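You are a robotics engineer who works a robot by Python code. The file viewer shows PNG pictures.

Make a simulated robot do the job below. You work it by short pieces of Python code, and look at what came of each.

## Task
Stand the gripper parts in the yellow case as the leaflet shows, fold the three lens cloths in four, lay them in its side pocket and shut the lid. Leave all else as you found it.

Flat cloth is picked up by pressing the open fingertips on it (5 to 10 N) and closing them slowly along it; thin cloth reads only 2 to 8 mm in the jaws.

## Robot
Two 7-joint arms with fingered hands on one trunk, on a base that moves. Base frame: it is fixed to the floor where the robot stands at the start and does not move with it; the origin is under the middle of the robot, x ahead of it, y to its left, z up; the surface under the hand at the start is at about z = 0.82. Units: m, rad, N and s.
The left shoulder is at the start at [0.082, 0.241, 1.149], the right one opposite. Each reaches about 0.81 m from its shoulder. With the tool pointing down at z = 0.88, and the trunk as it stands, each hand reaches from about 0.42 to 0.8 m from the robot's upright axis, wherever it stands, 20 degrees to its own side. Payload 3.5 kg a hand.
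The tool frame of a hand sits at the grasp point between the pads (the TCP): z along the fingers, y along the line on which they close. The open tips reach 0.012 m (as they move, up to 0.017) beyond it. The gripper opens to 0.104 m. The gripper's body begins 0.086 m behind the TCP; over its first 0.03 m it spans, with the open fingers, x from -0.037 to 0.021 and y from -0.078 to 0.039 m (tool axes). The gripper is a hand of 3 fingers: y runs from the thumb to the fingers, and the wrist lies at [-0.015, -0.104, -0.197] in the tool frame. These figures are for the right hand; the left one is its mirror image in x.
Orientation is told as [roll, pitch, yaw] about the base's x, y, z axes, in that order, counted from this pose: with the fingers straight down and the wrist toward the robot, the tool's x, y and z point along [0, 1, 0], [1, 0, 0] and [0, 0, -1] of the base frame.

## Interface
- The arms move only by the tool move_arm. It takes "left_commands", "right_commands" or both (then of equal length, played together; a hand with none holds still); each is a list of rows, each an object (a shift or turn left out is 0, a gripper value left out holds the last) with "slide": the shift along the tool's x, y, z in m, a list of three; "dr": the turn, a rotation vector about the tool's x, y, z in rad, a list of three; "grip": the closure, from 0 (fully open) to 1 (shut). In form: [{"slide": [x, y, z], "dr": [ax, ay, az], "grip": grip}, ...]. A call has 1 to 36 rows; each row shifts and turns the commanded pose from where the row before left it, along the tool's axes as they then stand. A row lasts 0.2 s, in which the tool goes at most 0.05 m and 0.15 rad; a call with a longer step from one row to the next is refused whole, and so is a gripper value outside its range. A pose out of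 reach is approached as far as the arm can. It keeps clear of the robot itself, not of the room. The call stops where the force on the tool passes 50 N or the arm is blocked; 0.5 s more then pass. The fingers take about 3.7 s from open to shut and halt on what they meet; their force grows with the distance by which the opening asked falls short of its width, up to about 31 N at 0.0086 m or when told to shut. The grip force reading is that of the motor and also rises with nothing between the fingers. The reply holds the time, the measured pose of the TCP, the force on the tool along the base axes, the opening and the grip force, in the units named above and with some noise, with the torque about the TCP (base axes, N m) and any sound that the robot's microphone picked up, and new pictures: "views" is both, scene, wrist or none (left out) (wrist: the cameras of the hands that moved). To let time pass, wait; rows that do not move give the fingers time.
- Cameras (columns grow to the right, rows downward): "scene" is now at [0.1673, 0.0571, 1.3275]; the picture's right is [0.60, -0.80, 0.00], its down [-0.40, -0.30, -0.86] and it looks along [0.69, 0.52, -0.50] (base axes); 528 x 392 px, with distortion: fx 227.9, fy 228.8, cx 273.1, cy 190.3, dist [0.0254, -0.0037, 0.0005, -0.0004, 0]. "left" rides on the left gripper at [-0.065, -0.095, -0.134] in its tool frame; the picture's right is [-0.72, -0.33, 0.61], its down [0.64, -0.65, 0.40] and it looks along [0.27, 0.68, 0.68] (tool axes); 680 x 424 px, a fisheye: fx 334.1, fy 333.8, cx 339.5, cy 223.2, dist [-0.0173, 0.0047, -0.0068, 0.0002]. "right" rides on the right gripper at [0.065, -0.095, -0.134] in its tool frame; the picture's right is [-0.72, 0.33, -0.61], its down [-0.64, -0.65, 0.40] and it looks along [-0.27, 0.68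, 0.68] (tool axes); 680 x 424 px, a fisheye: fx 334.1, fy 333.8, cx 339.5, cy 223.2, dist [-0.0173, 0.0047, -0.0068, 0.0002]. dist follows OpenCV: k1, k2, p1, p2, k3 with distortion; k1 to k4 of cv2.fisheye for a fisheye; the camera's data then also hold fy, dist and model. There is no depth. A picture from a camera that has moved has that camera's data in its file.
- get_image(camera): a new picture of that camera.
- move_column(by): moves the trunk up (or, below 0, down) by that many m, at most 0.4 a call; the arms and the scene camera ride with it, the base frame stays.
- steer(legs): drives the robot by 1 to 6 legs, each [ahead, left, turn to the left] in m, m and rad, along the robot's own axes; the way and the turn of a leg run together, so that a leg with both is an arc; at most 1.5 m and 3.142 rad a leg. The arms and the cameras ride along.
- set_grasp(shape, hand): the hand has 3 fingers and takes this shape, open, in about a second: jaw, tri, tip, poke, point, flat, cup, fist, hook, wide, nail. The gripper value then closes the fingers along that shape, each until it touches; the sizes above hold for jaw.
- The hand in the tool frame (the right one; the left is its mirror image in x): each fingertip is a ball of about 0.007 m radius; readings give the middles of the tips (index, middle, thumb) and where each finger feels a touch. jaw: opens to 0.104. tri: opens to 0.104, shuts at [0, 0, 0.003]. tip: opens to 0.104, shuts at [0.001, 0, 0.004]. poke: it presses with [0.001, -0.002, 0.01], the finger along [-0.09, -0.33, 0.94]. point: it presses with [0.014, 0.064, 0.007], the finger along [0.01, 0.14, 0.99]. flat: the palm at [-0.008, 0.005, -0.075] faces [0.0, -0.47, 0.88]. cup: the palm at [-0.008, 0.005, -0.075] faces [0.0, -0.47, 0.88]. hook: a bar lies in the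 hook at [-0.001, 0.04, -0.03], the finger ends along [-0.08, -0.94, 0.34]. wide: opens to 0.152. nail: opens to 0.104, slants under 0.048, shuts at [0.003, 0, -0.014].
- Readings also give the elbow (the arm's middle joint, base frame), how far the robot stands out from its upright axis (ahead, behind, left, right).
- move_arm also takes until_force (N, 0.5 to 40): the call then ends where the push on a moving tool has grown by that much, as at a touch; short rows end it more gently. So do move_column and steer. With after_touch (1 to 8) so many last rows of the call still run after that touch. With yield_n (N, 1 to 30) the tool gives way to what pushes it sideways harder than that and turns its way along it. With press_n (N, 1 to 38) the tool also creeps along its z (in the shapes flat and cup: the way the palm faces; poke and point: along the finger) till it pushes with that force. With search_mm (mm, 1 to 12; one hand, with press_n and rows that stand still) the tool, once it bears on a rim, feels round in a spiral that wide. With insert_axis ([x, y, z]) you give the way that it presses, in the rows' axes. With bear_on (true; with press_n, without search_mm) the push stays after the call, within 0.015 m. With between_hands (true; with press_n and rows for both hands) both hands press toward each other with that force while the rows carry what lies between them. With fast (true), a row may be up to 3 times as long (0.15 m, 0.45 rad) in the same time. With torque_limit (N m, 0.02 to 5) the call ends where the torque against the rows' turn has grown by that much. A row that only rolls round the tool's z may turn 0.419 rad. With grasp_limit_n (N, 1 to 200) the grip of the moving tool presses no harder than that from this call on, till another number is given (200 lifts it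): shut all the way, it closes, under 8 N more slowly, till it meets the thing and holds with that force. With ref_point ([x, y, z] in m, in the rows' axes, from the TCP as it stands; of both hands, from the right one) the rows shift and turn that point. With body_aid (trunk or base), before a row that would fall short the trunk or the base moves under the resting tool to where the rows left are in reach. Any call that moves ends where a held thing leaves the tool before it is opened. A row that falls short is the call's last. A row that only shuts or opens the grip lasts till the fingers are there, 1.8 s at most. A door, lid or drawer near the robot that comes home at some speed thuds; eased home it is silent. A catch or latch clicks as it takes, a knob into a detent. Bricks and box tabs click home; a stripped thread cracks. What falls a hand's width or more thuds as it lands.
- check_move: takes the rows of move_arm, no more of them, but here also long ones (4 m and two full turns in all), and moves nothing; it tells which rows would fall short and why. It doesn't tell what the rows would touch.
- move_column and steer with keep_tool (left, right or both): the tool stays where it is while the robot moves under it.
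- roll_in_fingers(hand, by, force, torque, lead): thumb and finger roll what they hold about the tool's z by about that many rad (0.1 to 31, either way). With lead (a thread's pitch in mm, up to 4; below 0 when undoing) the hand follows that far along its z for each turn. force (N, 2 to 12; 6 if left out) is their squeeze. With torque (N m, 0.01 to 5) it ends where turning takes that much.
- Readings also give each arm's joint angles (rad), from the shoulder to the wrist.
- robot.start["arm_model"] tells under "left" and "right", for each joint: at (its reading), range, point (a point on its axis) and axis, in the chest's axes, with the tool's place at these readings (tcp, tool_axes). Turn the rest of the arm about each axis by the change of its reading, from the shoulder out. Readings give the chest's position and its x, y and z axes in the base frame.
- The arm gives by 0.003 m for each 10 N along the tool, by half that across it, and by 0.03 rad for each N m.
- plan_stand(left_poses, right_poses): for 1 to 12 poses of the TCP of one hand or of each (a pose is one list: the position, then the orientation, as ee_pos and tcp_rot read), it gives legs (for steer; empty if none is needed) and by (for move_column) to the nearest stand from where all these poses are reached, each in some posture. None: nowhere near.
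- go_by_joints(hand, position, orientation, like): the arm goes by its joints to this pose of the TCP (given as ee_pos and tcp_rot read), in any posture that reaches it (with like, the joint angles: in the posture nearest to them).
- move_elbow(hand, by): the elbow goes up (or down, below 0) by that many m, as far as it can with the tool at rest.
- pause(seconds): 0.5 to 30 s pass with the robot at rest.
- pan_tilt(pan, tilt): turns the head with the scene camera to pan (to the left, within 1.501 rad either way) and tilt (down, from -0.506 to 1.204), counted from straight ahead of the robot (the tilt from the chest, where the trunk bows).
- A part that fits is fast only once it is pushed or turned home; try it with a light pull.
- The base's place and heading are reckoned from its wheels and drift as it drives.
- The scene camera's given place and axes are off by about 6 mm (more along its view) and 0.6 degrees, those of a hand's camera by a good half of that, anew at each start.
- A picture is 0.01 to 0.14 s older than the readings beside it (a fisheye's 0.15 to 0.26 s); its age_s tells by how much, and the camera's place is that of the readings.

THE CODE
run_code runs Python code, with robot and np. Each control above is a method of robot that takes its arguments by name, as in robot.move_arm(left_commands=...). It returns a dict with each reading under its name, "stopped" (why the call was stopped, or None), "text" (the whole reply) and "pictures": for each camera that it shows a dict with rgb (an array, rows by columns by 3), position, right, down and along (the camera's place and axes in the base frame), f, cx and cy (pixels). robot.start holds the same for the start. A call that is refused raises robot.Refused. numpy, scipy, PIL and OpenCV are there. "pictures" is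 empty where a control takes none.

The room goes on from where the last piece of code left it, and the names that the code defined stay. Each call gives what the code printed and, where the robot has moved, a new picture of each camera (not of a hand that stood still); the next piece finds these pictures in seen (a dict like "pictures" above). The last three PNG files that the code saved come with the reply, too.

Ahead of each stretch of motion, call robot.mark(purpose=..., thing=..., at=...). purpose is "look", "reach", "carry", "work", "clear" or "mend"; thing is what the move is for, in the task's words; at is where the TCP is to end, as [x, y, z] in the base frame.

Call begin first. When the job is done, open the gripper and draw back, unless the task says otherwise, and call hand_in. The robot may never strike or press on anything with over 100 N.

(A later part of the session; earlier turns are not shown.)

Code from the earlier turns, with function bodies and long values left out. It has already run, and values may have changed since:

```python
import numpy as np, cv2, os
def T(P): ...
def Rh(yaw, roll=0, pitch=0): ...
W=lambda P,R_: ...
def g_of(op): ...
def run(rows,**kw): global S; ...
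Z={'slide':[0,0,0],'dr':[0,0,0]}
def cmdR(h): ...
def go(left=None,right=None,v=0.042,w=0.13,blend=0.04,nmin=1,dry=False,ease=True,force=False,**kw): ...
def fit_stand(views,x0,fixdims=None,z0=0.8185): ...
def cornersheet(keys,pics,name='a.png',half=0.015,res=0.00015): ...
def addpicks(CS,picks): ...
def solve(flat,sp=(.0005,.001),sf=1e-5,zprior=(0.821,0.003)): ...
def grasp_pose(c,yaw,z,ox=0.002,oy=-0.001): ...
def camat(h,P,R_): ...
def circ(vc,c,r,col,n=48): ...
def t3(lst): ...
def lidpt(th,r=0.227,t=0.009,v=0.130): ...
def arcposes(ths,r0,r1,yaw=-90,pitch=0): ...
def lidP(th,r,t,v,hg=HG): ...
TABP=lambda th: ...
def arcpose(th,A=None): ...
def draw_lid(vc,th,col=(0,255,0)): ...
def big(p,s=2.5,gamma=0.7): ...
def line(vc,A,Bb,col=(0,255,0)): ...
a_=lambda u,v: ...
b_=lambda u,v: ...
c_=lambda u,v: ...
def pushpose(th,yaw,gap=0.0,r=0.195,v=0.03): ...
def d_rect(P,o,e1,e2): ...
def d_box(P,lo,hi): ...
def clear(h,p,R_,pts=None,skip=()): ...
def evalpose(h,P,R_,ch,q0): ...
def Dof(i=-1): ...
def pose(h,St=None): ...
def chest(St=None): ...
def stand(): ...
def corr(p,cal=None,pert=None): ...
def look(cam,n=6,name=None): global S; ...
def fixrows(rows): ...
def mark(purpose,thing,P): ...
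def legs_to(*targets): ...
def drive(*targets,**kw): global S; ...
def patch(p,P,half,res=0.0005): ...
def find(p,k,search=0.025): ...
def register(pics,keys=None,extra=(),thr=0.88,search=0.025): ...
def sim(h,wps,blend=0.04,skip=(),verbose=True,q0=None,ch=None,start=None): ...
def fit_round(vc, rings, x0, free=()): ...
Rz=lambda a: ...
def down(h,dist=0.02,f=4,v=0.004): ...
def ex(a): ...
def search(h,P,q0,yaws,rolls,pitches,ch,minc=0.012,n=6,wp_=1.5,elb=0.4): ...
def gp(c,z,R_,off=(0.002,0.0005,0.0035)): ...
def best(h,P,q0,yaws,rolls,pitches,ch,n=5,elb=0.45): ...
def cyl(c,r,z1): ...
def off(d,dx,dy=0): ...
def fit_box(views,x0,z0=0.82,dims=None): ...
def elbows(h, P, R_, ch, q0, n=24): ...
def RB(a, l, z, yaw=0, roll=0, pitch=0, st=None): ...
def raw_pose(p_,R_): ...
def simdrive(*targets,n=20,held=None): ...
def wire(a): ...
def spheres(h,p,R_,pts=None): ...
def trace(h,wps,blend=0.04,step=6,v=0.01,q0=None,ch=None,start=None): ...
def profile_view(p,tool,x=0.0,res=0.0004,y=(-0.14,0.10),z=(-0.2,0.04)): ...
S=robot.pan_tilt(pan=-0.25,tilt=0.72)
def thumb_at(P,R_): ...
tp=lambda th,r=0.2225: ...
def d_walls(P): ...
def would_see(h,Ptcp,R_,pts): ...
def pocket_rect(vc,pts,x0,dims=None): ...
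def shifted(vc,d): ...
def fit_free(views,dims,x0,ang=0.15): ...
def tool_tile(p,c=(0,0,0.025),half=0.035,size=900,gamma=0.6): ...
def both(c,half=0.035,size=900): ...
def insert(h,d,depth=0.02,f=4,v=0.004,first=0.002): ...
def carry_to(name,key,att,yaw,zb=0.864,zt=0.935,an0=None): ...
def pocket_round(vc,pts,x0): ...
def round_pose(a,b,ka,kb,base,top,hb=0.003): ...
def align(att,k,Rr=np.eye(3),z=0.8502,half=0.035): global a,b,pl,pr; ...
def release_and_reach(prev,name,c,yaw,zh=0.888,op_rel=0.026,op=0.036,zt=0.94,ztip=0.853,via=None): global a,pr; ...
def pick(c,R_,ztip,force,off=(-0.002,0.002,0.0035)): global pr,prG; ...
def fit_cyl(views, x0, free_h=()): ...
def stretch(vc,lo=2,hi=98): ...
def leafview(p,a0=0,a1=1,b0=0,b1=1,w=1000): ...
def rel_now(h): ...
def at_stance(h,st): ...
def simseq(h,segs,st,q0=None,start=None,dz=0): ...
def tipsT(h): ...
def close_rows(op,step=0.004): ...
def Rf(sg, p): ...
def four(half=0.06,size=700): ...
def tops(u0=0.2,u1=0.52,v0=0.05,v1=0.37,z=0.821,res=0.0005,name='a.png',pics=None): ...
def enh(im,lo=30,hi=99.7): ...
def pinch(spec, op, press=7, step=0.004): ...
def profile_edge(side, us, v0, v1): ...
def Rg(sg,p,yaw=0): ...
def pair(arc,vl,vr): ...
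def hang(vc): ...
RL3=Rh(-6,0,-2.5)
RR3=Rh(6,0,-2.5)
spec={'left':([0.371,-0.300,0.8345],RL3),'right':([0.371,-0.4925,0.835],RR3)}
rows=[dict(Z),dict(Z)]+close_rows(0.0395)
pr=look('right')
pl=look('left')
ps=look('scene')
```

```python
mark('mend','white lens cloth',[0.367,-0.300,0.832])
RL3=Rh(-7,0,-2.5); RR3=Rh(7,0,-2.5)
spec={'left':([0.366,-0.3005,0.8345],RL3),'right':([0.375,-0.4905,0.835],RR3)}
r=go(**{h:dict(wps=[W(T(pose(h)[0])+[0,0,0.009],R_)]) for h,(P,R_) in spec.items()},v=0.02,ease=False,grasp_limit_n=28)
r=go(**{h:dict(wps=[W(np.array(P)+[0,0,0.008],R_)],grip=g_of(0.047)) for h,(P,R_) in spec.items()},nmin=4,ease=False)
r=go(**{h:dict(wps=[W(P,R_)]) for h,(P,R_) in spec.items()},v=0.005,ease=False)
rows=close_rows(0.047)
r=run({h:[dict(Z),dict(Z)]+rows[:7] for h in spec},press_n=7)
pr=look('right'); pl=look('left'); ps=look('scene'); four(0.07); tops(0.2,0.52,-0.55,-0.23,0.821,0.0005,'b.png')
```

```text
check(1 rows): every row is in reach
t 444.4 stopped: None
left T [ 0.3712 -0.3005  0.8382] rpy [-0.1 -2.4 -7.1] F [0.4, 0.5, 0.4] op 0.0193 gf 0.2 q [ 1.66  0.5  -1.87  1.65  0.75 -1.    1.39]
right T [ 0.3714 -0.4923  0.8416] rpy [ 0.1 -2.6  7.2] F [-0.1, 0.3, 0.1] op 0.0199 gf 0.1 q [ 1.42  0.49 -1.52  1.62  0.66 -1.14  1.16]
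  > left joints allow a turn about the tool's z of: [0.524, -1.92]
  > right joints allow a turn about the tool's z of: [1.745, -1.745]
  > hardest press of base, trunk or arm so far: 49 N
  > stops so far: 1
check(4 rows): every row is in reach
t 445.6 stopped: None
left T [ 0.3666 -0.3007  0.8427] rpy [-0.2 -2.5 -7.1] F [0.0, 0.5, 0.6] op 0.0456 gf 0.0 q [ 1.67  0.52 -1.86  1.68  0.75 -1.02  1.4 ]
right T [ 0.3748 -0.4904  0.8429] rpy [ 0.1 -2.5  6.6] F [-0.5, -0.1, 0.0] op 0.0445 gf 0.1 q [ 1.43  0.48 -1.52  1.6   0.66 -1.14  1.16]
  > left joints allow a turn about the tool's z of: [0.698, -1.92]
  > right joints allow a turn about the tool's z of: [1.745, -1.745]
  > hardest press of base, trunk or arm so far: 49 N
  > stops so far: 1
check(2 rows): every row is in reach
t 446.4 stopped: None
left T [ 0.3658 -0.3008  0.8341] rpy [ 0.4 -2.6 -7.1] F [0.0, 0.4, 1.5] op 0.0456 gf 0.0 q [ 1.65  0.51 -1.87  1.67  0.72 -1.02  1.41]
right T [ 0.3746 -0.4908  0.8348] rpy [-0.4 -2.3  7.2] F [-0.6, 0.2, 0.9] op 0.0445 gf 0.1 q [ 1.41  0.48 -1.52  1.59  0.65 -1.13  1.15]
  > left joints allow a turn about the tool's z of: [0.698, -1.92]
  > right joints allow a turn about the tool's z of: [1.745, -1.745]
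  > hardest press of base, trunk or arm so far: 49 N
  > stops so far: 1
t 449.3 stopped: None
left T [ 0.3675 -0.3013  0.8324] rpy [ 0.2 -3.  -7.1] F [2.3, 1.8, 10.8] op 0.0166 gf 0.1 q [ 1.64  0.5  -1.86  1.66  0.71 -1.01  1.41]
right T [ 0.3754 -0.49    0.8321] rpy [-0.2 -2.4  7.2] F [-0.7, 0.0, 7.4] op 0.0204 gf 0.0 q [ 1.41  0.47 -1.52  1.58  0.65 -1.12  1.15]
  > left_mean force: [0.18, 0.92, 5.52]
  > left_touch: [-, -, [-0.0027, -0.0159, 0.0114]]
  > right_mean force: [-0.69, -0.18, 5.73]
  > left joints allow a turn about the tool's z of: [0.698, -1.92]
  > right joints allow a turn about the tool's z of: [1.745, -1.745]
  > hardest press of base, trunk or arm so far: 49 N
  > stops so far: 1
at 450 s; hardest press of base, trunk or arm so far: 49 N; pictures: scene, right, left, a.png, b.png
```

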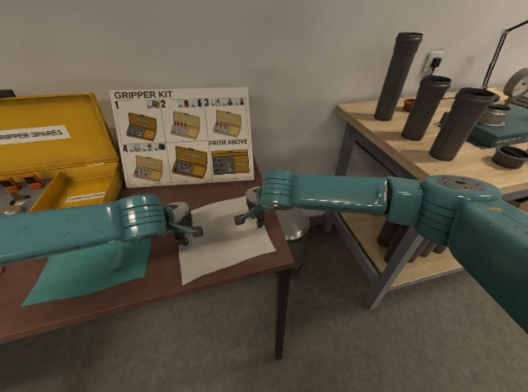

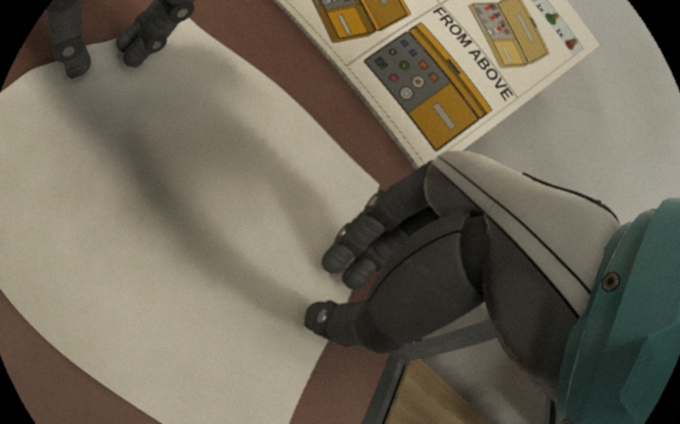

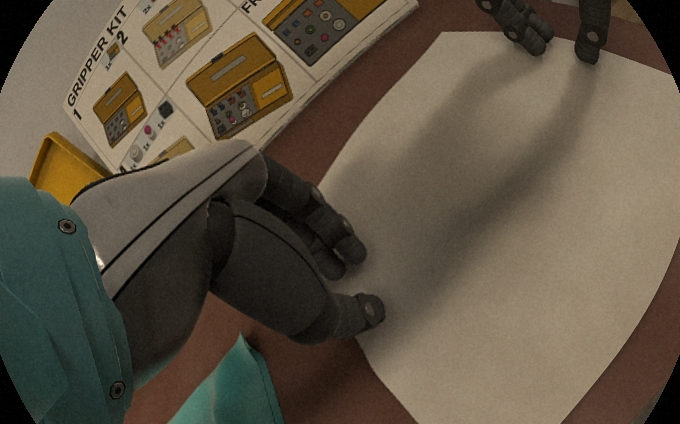

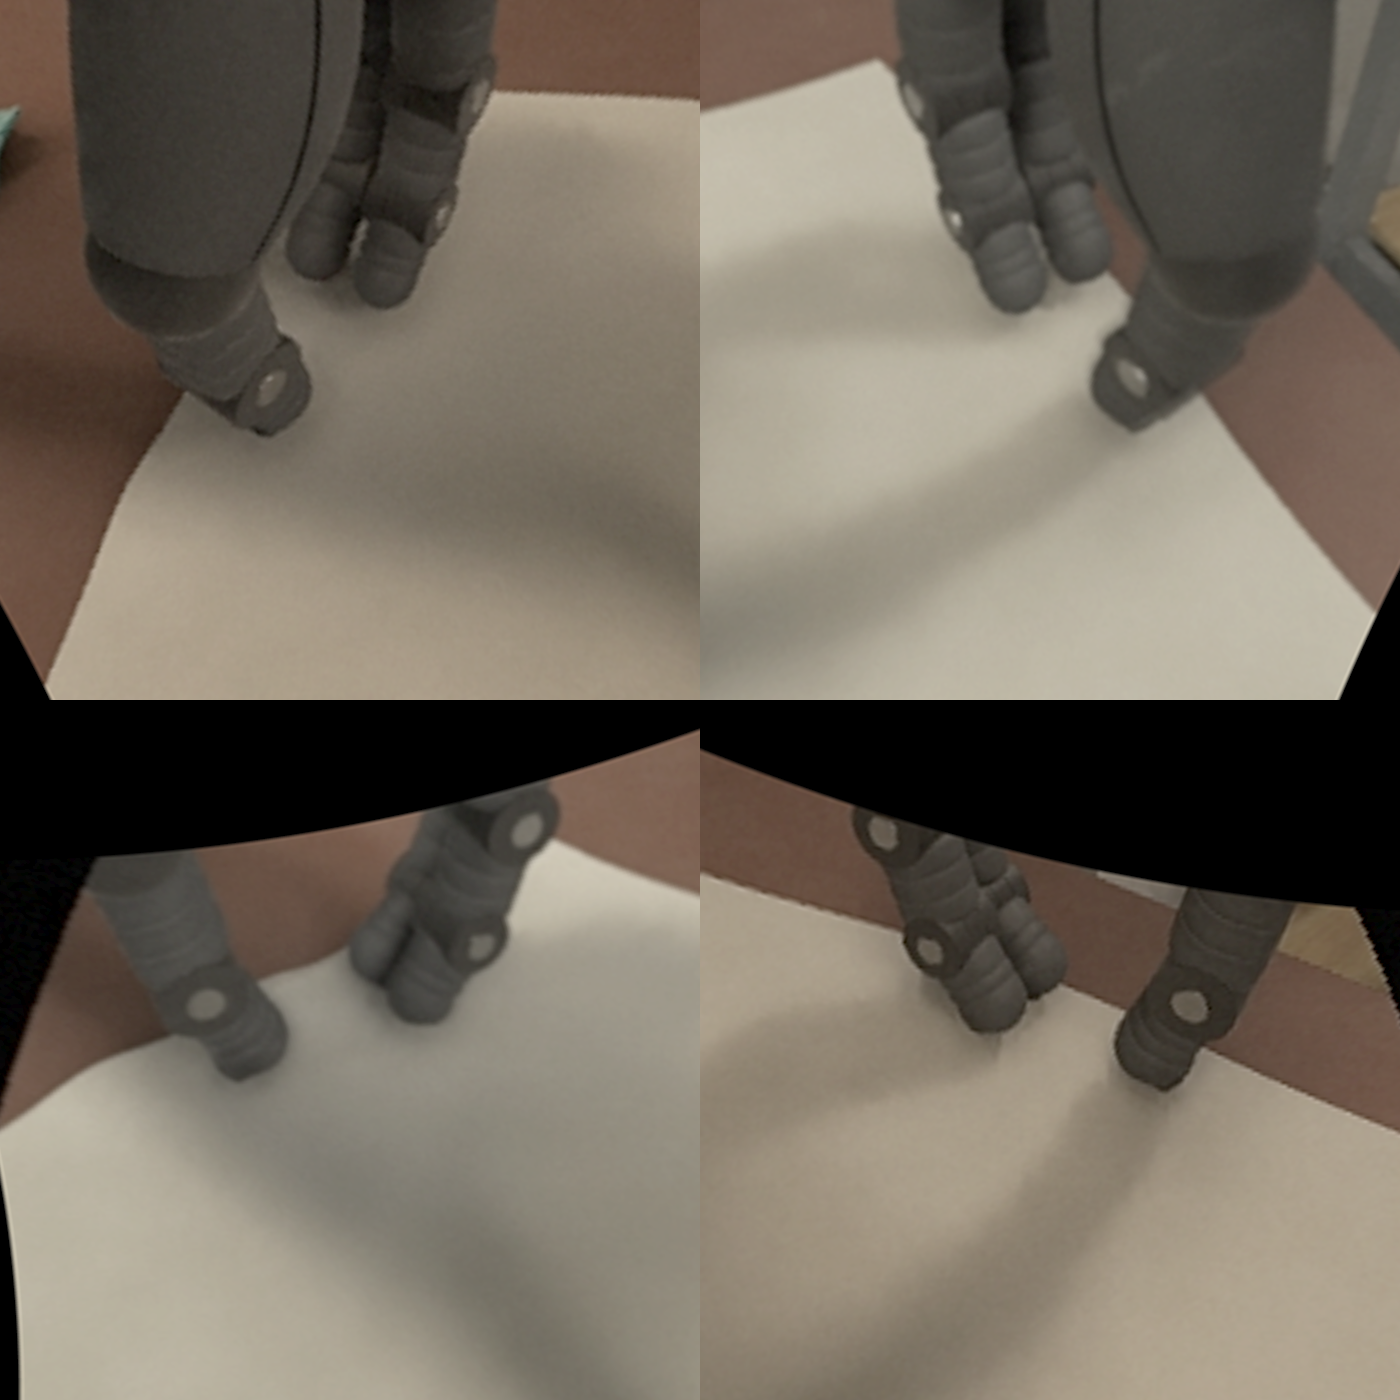

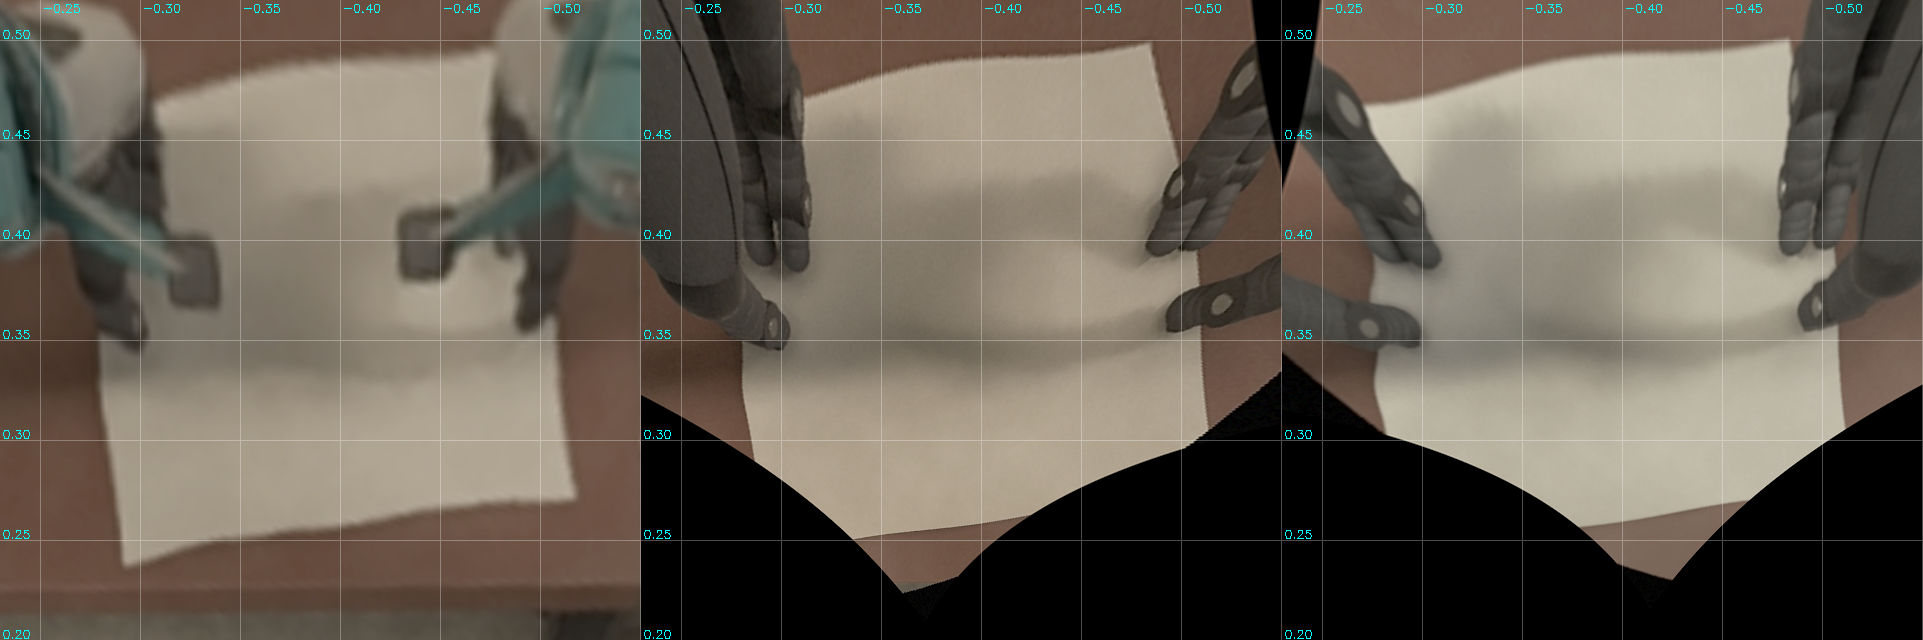

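```python
RL3=Rh(1.5,0,1.0); RR3=Rh(13.5,0,1.0)
spec={'left':([0.354,-0.301,0.8345],RL3),'right':([0.380,-0.488,0.835],RR3)}
mark('mend','white lens cloth',[0.354,-0.301,0.832])
r=go(**{h:dict(wps=[W(T(pose(h)[0])+[0,0,0.012],pose(h)[1])]) for h,(P,R_) in spec.items()},v=0.02,ease=False)
r=go(**{h:dict(wps=[W(np.array(P)+[0,0,0.009],R_)],grip=g_of(0.06)) for h,(P,R_) in spec.items()},nmin=6,ease=False)
r=go(**{h:dict(wps=[W(P,R_)]) for h,(P,R_) in spec.items()},v=0.005,ease=False)
rows=close_rows(0.059)
r=run({h:[dict(Z),dict(Z)]+rows[:8] for h in spec},press_n=8)
pr=look('right'); pl=look('left'); ps=look('scene'); four(0.07); tops(0.2,0.52,-0.55,-0.23,0.821,0.0005,'b.png')
print(tipsT('left').round(4),tipsT('right').round(4))
```

```text
check(1 rows): every row is in reach
t 451.0 stopped: None
left T [ 0.3659 -0.3008  0.8384] rpy [ 0.3 -2.6 -7.2] F [0.5, 0.3, -0.1] op 0.0199 gf 0.0 q [ 1.66  0.51 -1.86  1.68  0.73 -1.03  1.4 ]
right T [ 0.3754 -0.4901  0.8408] rpy [-0.3 -2.4  7.2] F [0.0, 0.2, -0.1] op 0.0204 gf 0.0 q [ 1.42  0.48 -1.52  1.6   0.66 -1.14  1.14]
  > left joints allow a turn about the tool's z of: [0.698, -1.92]
  > right joints allow a turn about the tool's z of: [1.745, -1.745]
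  > hardest press of base, trunk or arm so far: 49 N
  > stops so far: 1
check(6 rows): every row is in reach
t 452.7 stopped: None
left T [ 0.3539 -0.3007  0.8433] rpy [0.1 0.9 1.9] F [-0.1, 0.3, 0.3] op 0.0578 gf 0.1 q [ 1.66  0.48 -1.82  1.68  0.8  -1.18  1.5 ]
right T [ 0.3802 -0.4885  0.8438] rpy [ 0.1  0.9 13.3] F [-0.3, 0.3, 0.1] op 0.0588 gf 0.0 q [ 1.45  0.47 -1.5   1.52  0.81 -1.08  0.96]
  > left joints allow a turn about the tool's z of: [0.873, -1.745]
  > right joints allow a turn about the tool's z of: [1.745, -1.396]
  > hardest press of base, trunk or arm so far: 49 N
  > stops so far: 1
check(2 rows): every row is in reach
t 453.9 stopped: None
left T [ 0.3545 -0.301   0.835 ] rpy [0.1 0.9 1.3] F [-0.5, 0.7, 1.1] op 0.0578 gf 0.1 q [ 1.64  0.48 -1.83  1.67  0.78 -1.16  1.5 ]
right T [ 0.3797 -0.488   0.8346] rpy [-0.   1.3 13.8] F [0.1, -0.1, 0.7] op 0.0588 gf 0.0 q [ 1.43  0.46 -1.51  1.5   0.81 -1.06  0.94]
  > left joints allow a turn about the tool's z of: [0.698, -1.745]
  > right joints allow a turn about the tool's z of: [1.571, -1.396]
  > hardest press of base, trunk or arm so far: 49 N
  > stops so far: 1
t 455.9 stopped: stopped in row 4 (left hand): the held thing left the tool; the commanded pose is now the measured one
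left T [ 0.3555 -0.3023  0.8327] rpy [-0.1  0.   1.5] F [-1.2, 0.0, 3.6] op 0.0523 gf 0.1 q [ 1.63  0.48 -1.82  1.67  0.76 -1.16  1.51]
right T [ 0.3814 -0.4874  0.8337] rpy [ 0.   0.3 13.8] F [-0.6, 0.5, 2.6] op 0.0538 gf 0.0 q [ 1.42  0.46 -1.51  1.5   0.78 -1.05  0.95]
  > left_mean force: [0.07, 0.86, 5.46]
  > right_mean force: [-0.06, 0.25, 5.84]
  > left joints allow a turn about the tool's z of: [0.698, -1.745]
  > right joints allow a turn about the tool's z of: [1.571, -1.396]
  > hardest press of base, trunk or arm so far: 49 N
  > stops so far: 1
  > stopped in row 4 (left hand): the held thing left the tool; the commanded pose is now the measured one
[[ 0.3896 -0.3079  0.8293]
 [ 0.3893 -0.2908  0.8287]
 [ 0.3216 -0.3032  0.8291]] [[ 0.4118 -0.4737  0.8297]
 [ 0.4167 -0.4897  0.8291]
 [ 0.3501 -0.4957  0.8309]]
at 457 s; hardest press of base, trunk or arm so far: 49 N; pictures: scene, right, left, a.png, b.png
```

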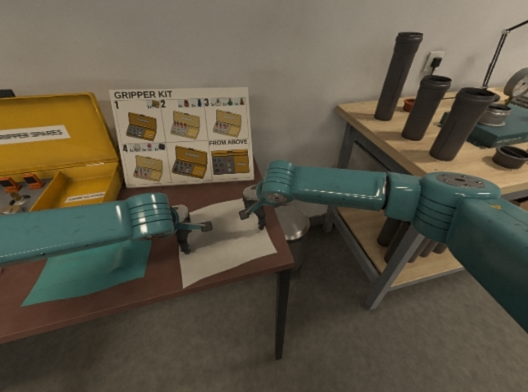

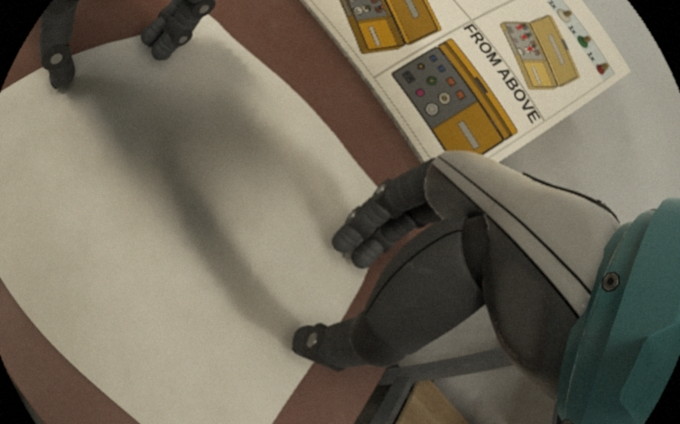

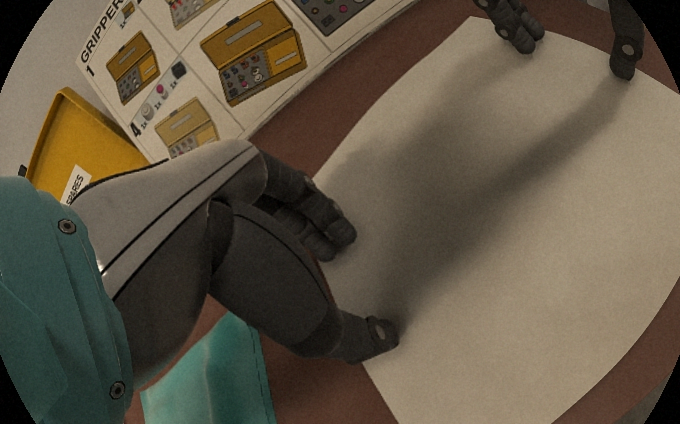

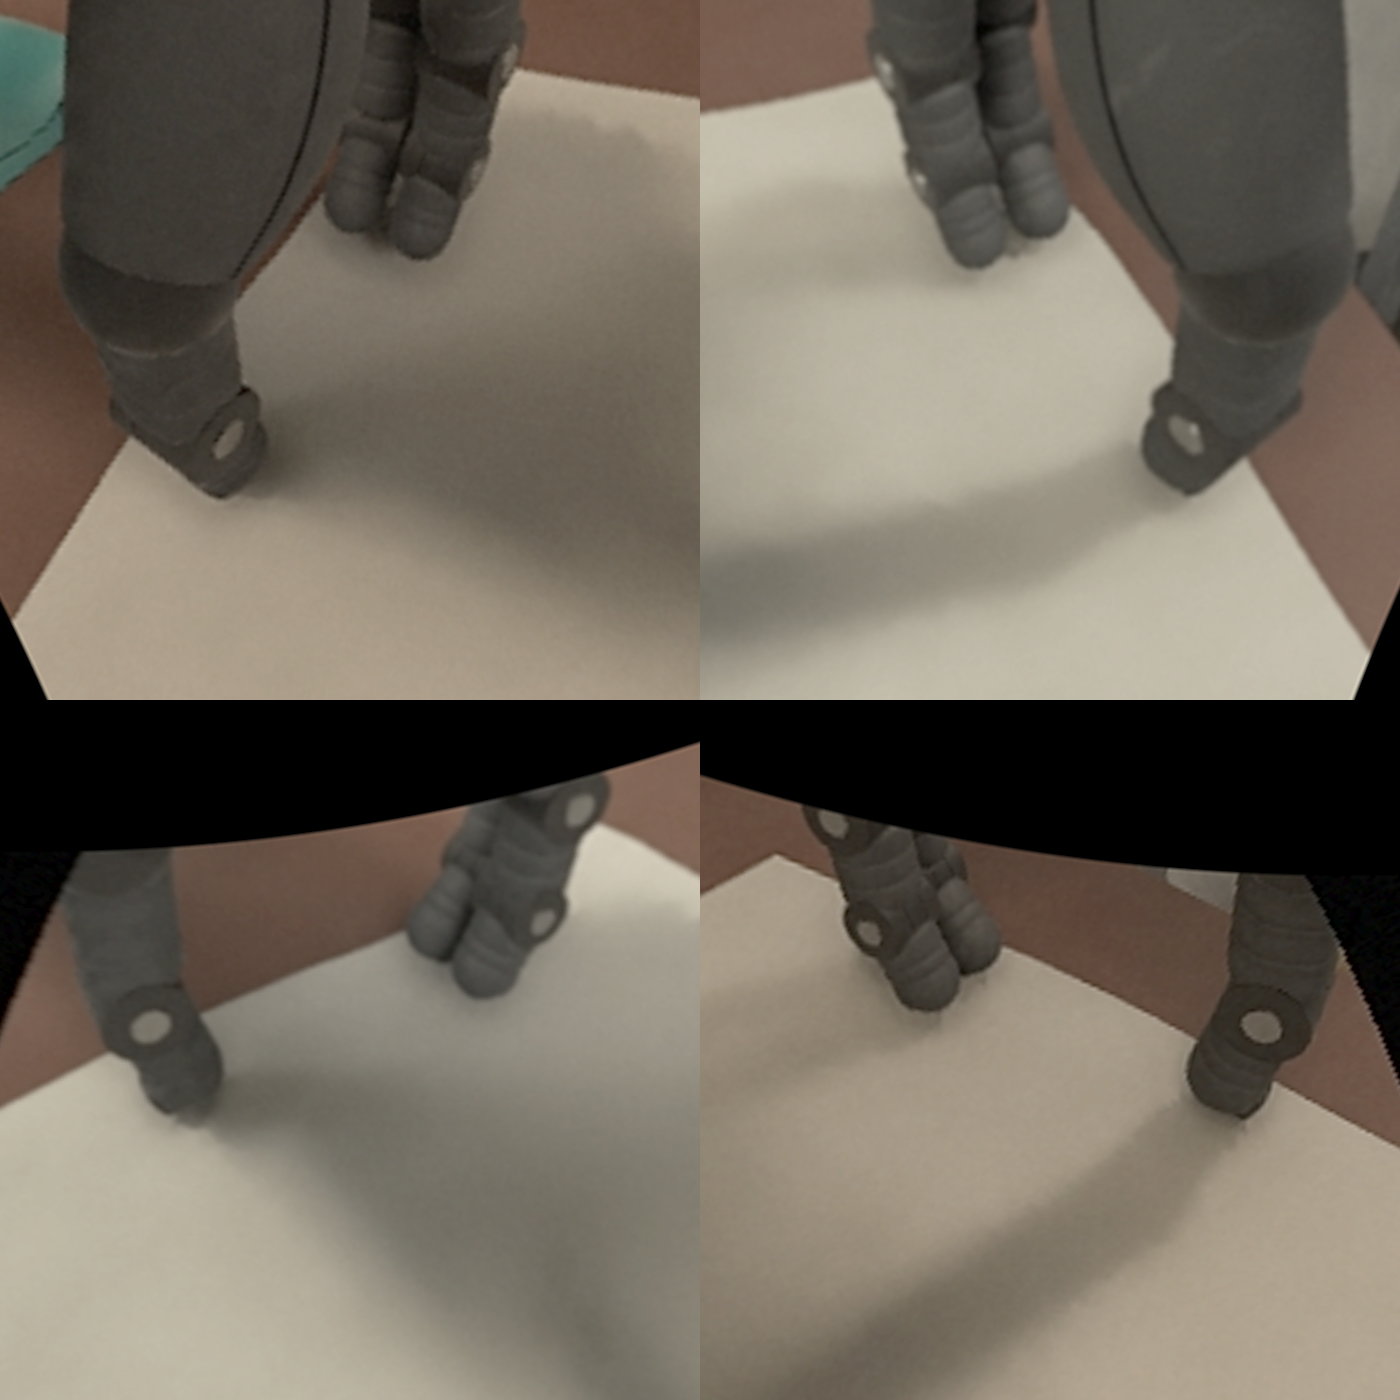

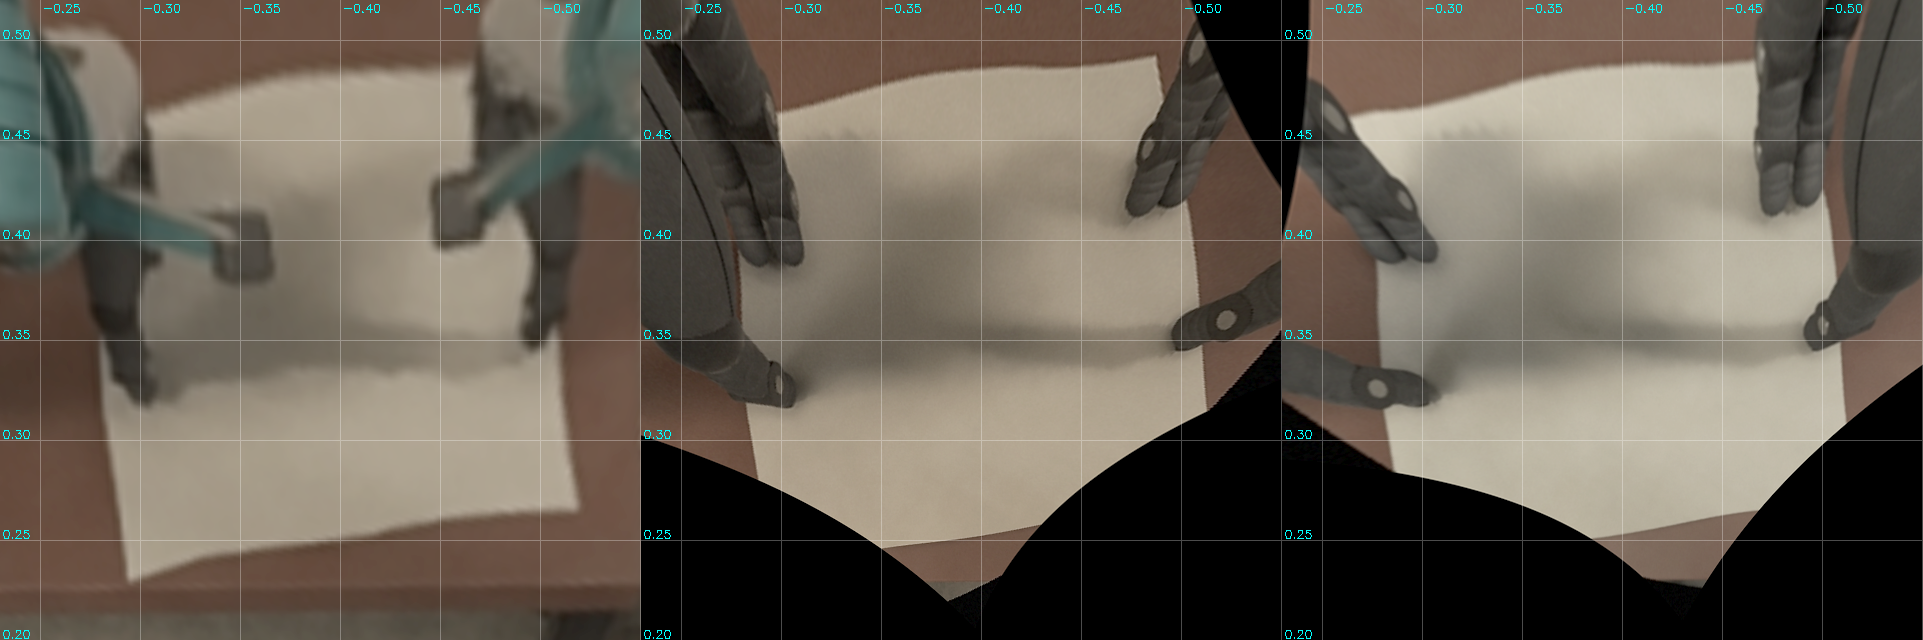

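```python
def close_to(hs,target,press=8,step=0.004,tries=4,**kw):
    for k in range(tries):
        op=min(S[h+'_opening'] for h in hs)
        n=max(1,int(np.ceil((op-target)/step)))
        gs=[g_of(op+(target-op)*(i+1)/n) for i in range(n)]
        r=run({h:[dict(Z)]+[dict(Z,grip=g) for g in gs]+([dict(Z)] if target==0 else []) for h in hs},press_n=press,**kw)
        if not r['stopped']: break
close_to(('left','right'),0.026,8,tries=2)
pr=look('right'); pl=look('left'); ps=look('scene'); four(0.07); tops(0.2,0.52,-0.55,-0.23,0.821,0.0005,'b.png')
print(tipsT('left').round(4),tipsT('right').round(4))
```

```text
t 459.6 stopped: stopped in row 5 (right hand): the held thing left the tool; the commanded pose is now the measured one
left T [ 0.3558 -0.3026  0.833 ] rpy [-0.3 -0.3  1.5] F [-0.5, 0.2, 5.0] op 0.0363 gf 0.1 q [ 1.62  0.48 -1.82  1.67  0.75 -1.16  1.52]
right T [ 0.3813 -0.4862  0.8332] rpy [ 0.   0.1 13.9] F [-0.9, 0.1, 5.2] op 0.0374 gf 0.1 q [ 1.42  0.46 -1.5   1.5   0.78 -1.05  0.95]
  > left_mean force: [-0.04, 0.49, 6.83]
  > right_mean force: [0.04, 0.41, 6.6]
  > left joints allow a turn about the tool's z of: [0.698, -1.745]
  > right joints allow a turn about the tool's z of: [1.571, -1.396]
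  > hardest press of base, trunk or arm so far: 49 N
  > stops so far: 1
  > stopped in row 5 (right hand): the held thing left the tool; the commanded pose is now the measured one
t 461.1 stopped: stopped in row 2 (left hand): the held thing left the tool; the commanded pose is now the measured one
left T [ 0.3567 -0.303   0.8327] rpy [-0.3 -0.3  1.5] F [-0.1, -0.2, 7.0] op 0.0349 gf 0.1 q [ 1.62  0.47 -1.82  1.67  0.75 -1.15  1.52]
right T [ 0.3824 -0.486   0.8338] rpy [-0.1 -0.1 13.9] F [-0.5, 0.0, 2.1] op 0.0376 gf 0.1 q [ 1.42  0.46 -1.5   1.5   0.77 -1.05  0.95]
  > left_mean force: [0.14, 0.32, 4.32]
  > right_mean force: [-0.86, -0.25, 7.12]
  > left joints allow a turn about the tool's z of: [0.698, -1.745]
  > right joints allow a turn about the tool's z of: [1.745, -1.396]
  > hardest press of base, trunk or arm so far: 49 N
  > stops so far: 1
  > stopped in row 2 (left hand): the held thing left the tool; the commanded pose is now the measured one
[[ 0.383  -0.3095  0.8288]
 [ 0.3807 -0.2912  0.8287]
 [ 0.3303 -0.3033  0.8297]] [[ 0.4048 -0.4745  0.8303]
 [ 0.4099 -0.4908  0.8288]
 [ 0.3577 -0.4917  0.8306]]
at 462 s; hardest press of base, trunk or arm so far: 49 N; pictures: scene, right, left, a.png, b.png
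```

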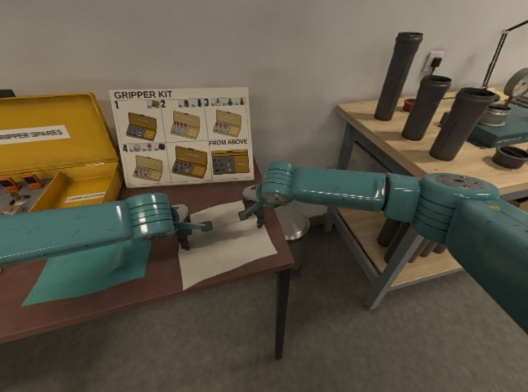

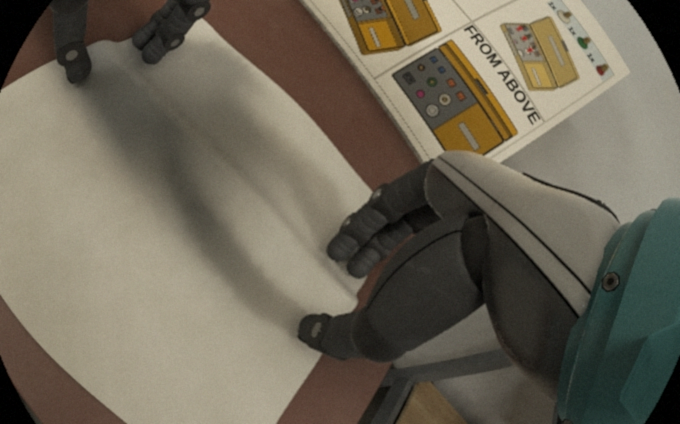

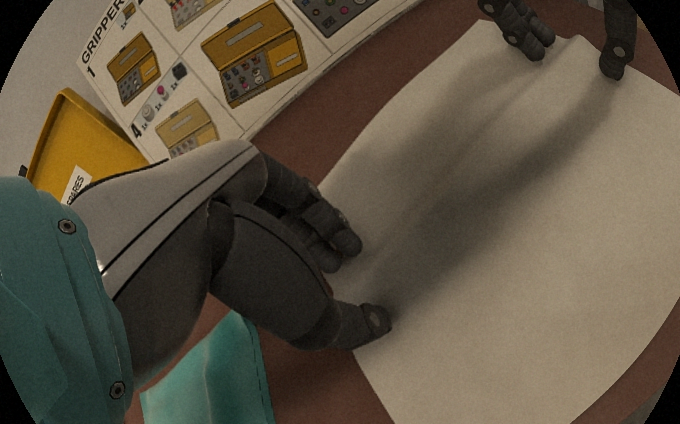

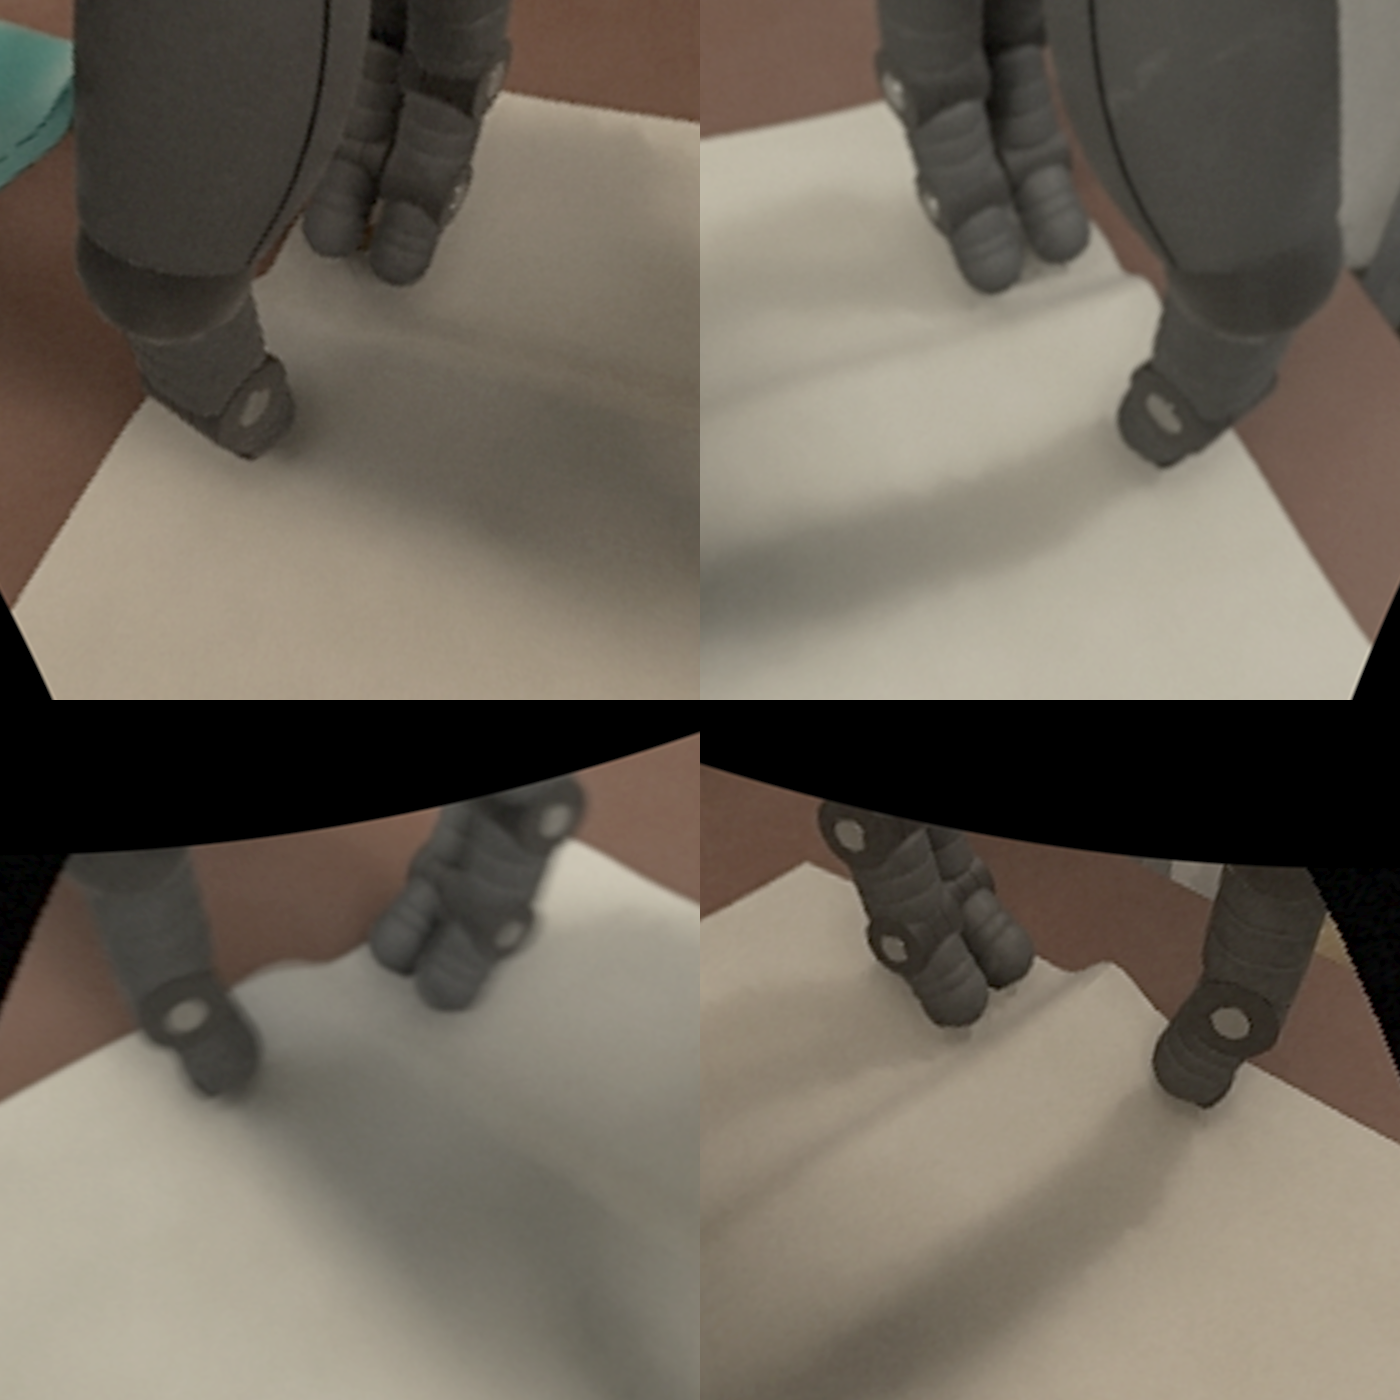

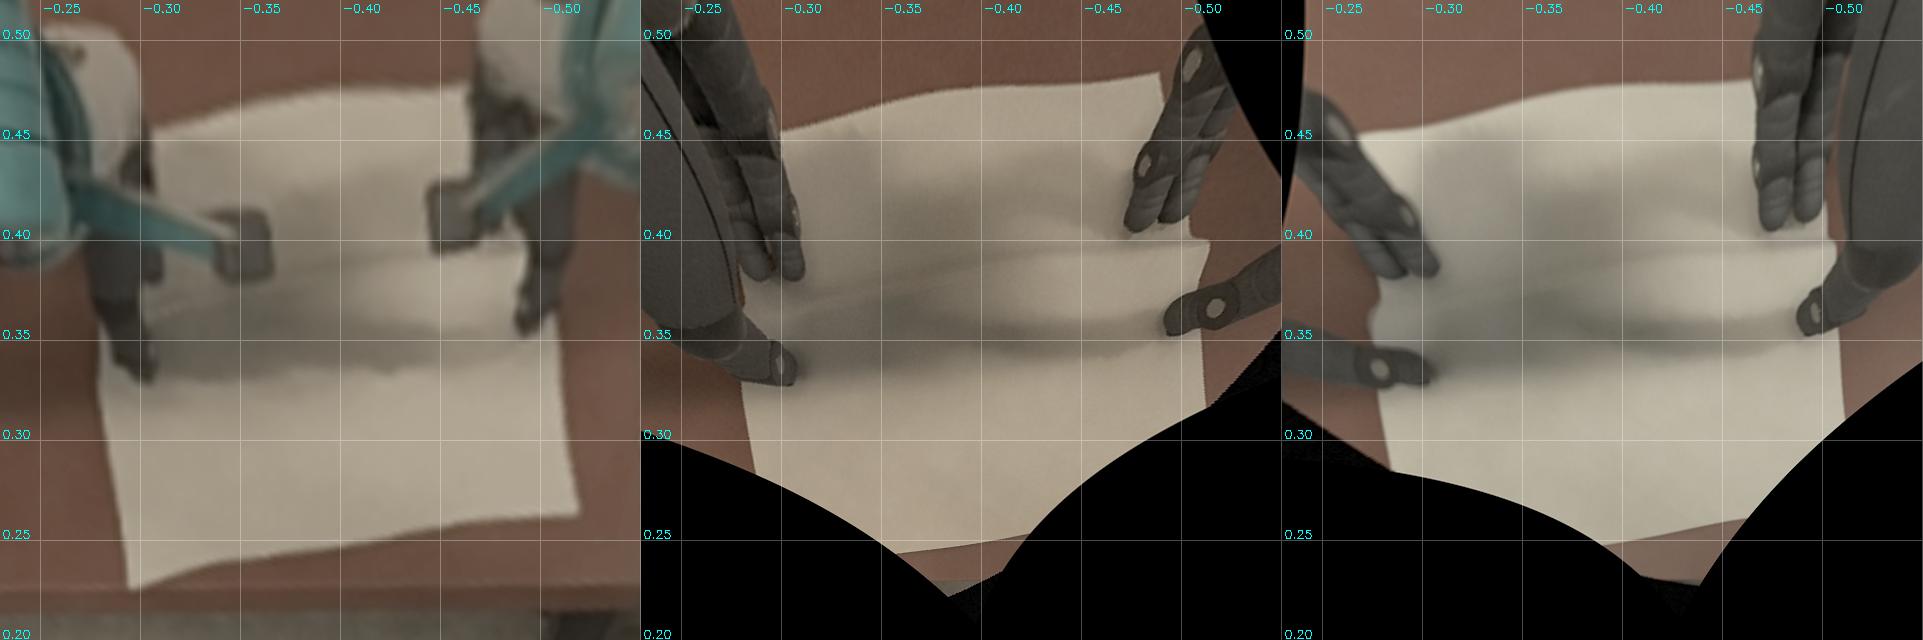

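```python
mark('work','white lens cloth',[0.356,-0.303,0.832])
for k in range(3):
    r=run({h:[dict(Z),dict(Z,grip=1.0),dict(Z),dict(Z)] for h in('left','right')},press_n=8)
    if not r['stopped']: break
pr=look('right'); pl=look('left'); ps=look('scene'); four(0.07); tops(0.2,0.52,-0.55,-0.23,0.821,0.0005,'b.png')
print(tipsT('left').round(4),tipsT('right').round(4))
```

```text
t 468.1 stopped: None
left T [ 0.3562 -0.3031  0.8328] rpy [-0.3 -0.1  1.3] F [-0.6, -0.1, 7.6] op 0.0 gf 28.4 q [ 1.62  0.47 -1.82  1.66  0.75 -1.15  1.51]
right T [ 0.3831 -0.4848  0.8331] rpy [-0.  -0.2 13.9] F [-0.6, 1.1, 8.0] op 0.0376 gf 0.0 q [ 1.41  0.45 -1.5   1.49  0.77 -1.04  0.95]
  > left_mean force: [-0.31, -0.15, 7.95]
  > left_touch: [-, -, [-0.0029, -0.012, 0.0118]]
  > right_mean force: [-0.37, 0.16, 7.7]
  > left joints allow a turn about the tool's z of: [0.698, -1.745]
  > right joints allow a turn about the tool's z of: [1.571, -1.396]
  > hardest press of base, trunk or arm so far: 49 N
  > stops so far: 1
[[ 0.3594 -0.3097  0.8289]
 [ 0.3568 -0.293   0.8292]
 [ 0.348  -0.3032  0.8291]] [[ 0.4064 -0.473   0.8293]
 [ 0.4112 -0.4897  0.8291]
 [ 0.3561 -0.4917  0.8302]]
at 469 s; hardest press of base, trunk or arm so far: 49 N; pictures: scene, left, a.png, b.png
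```

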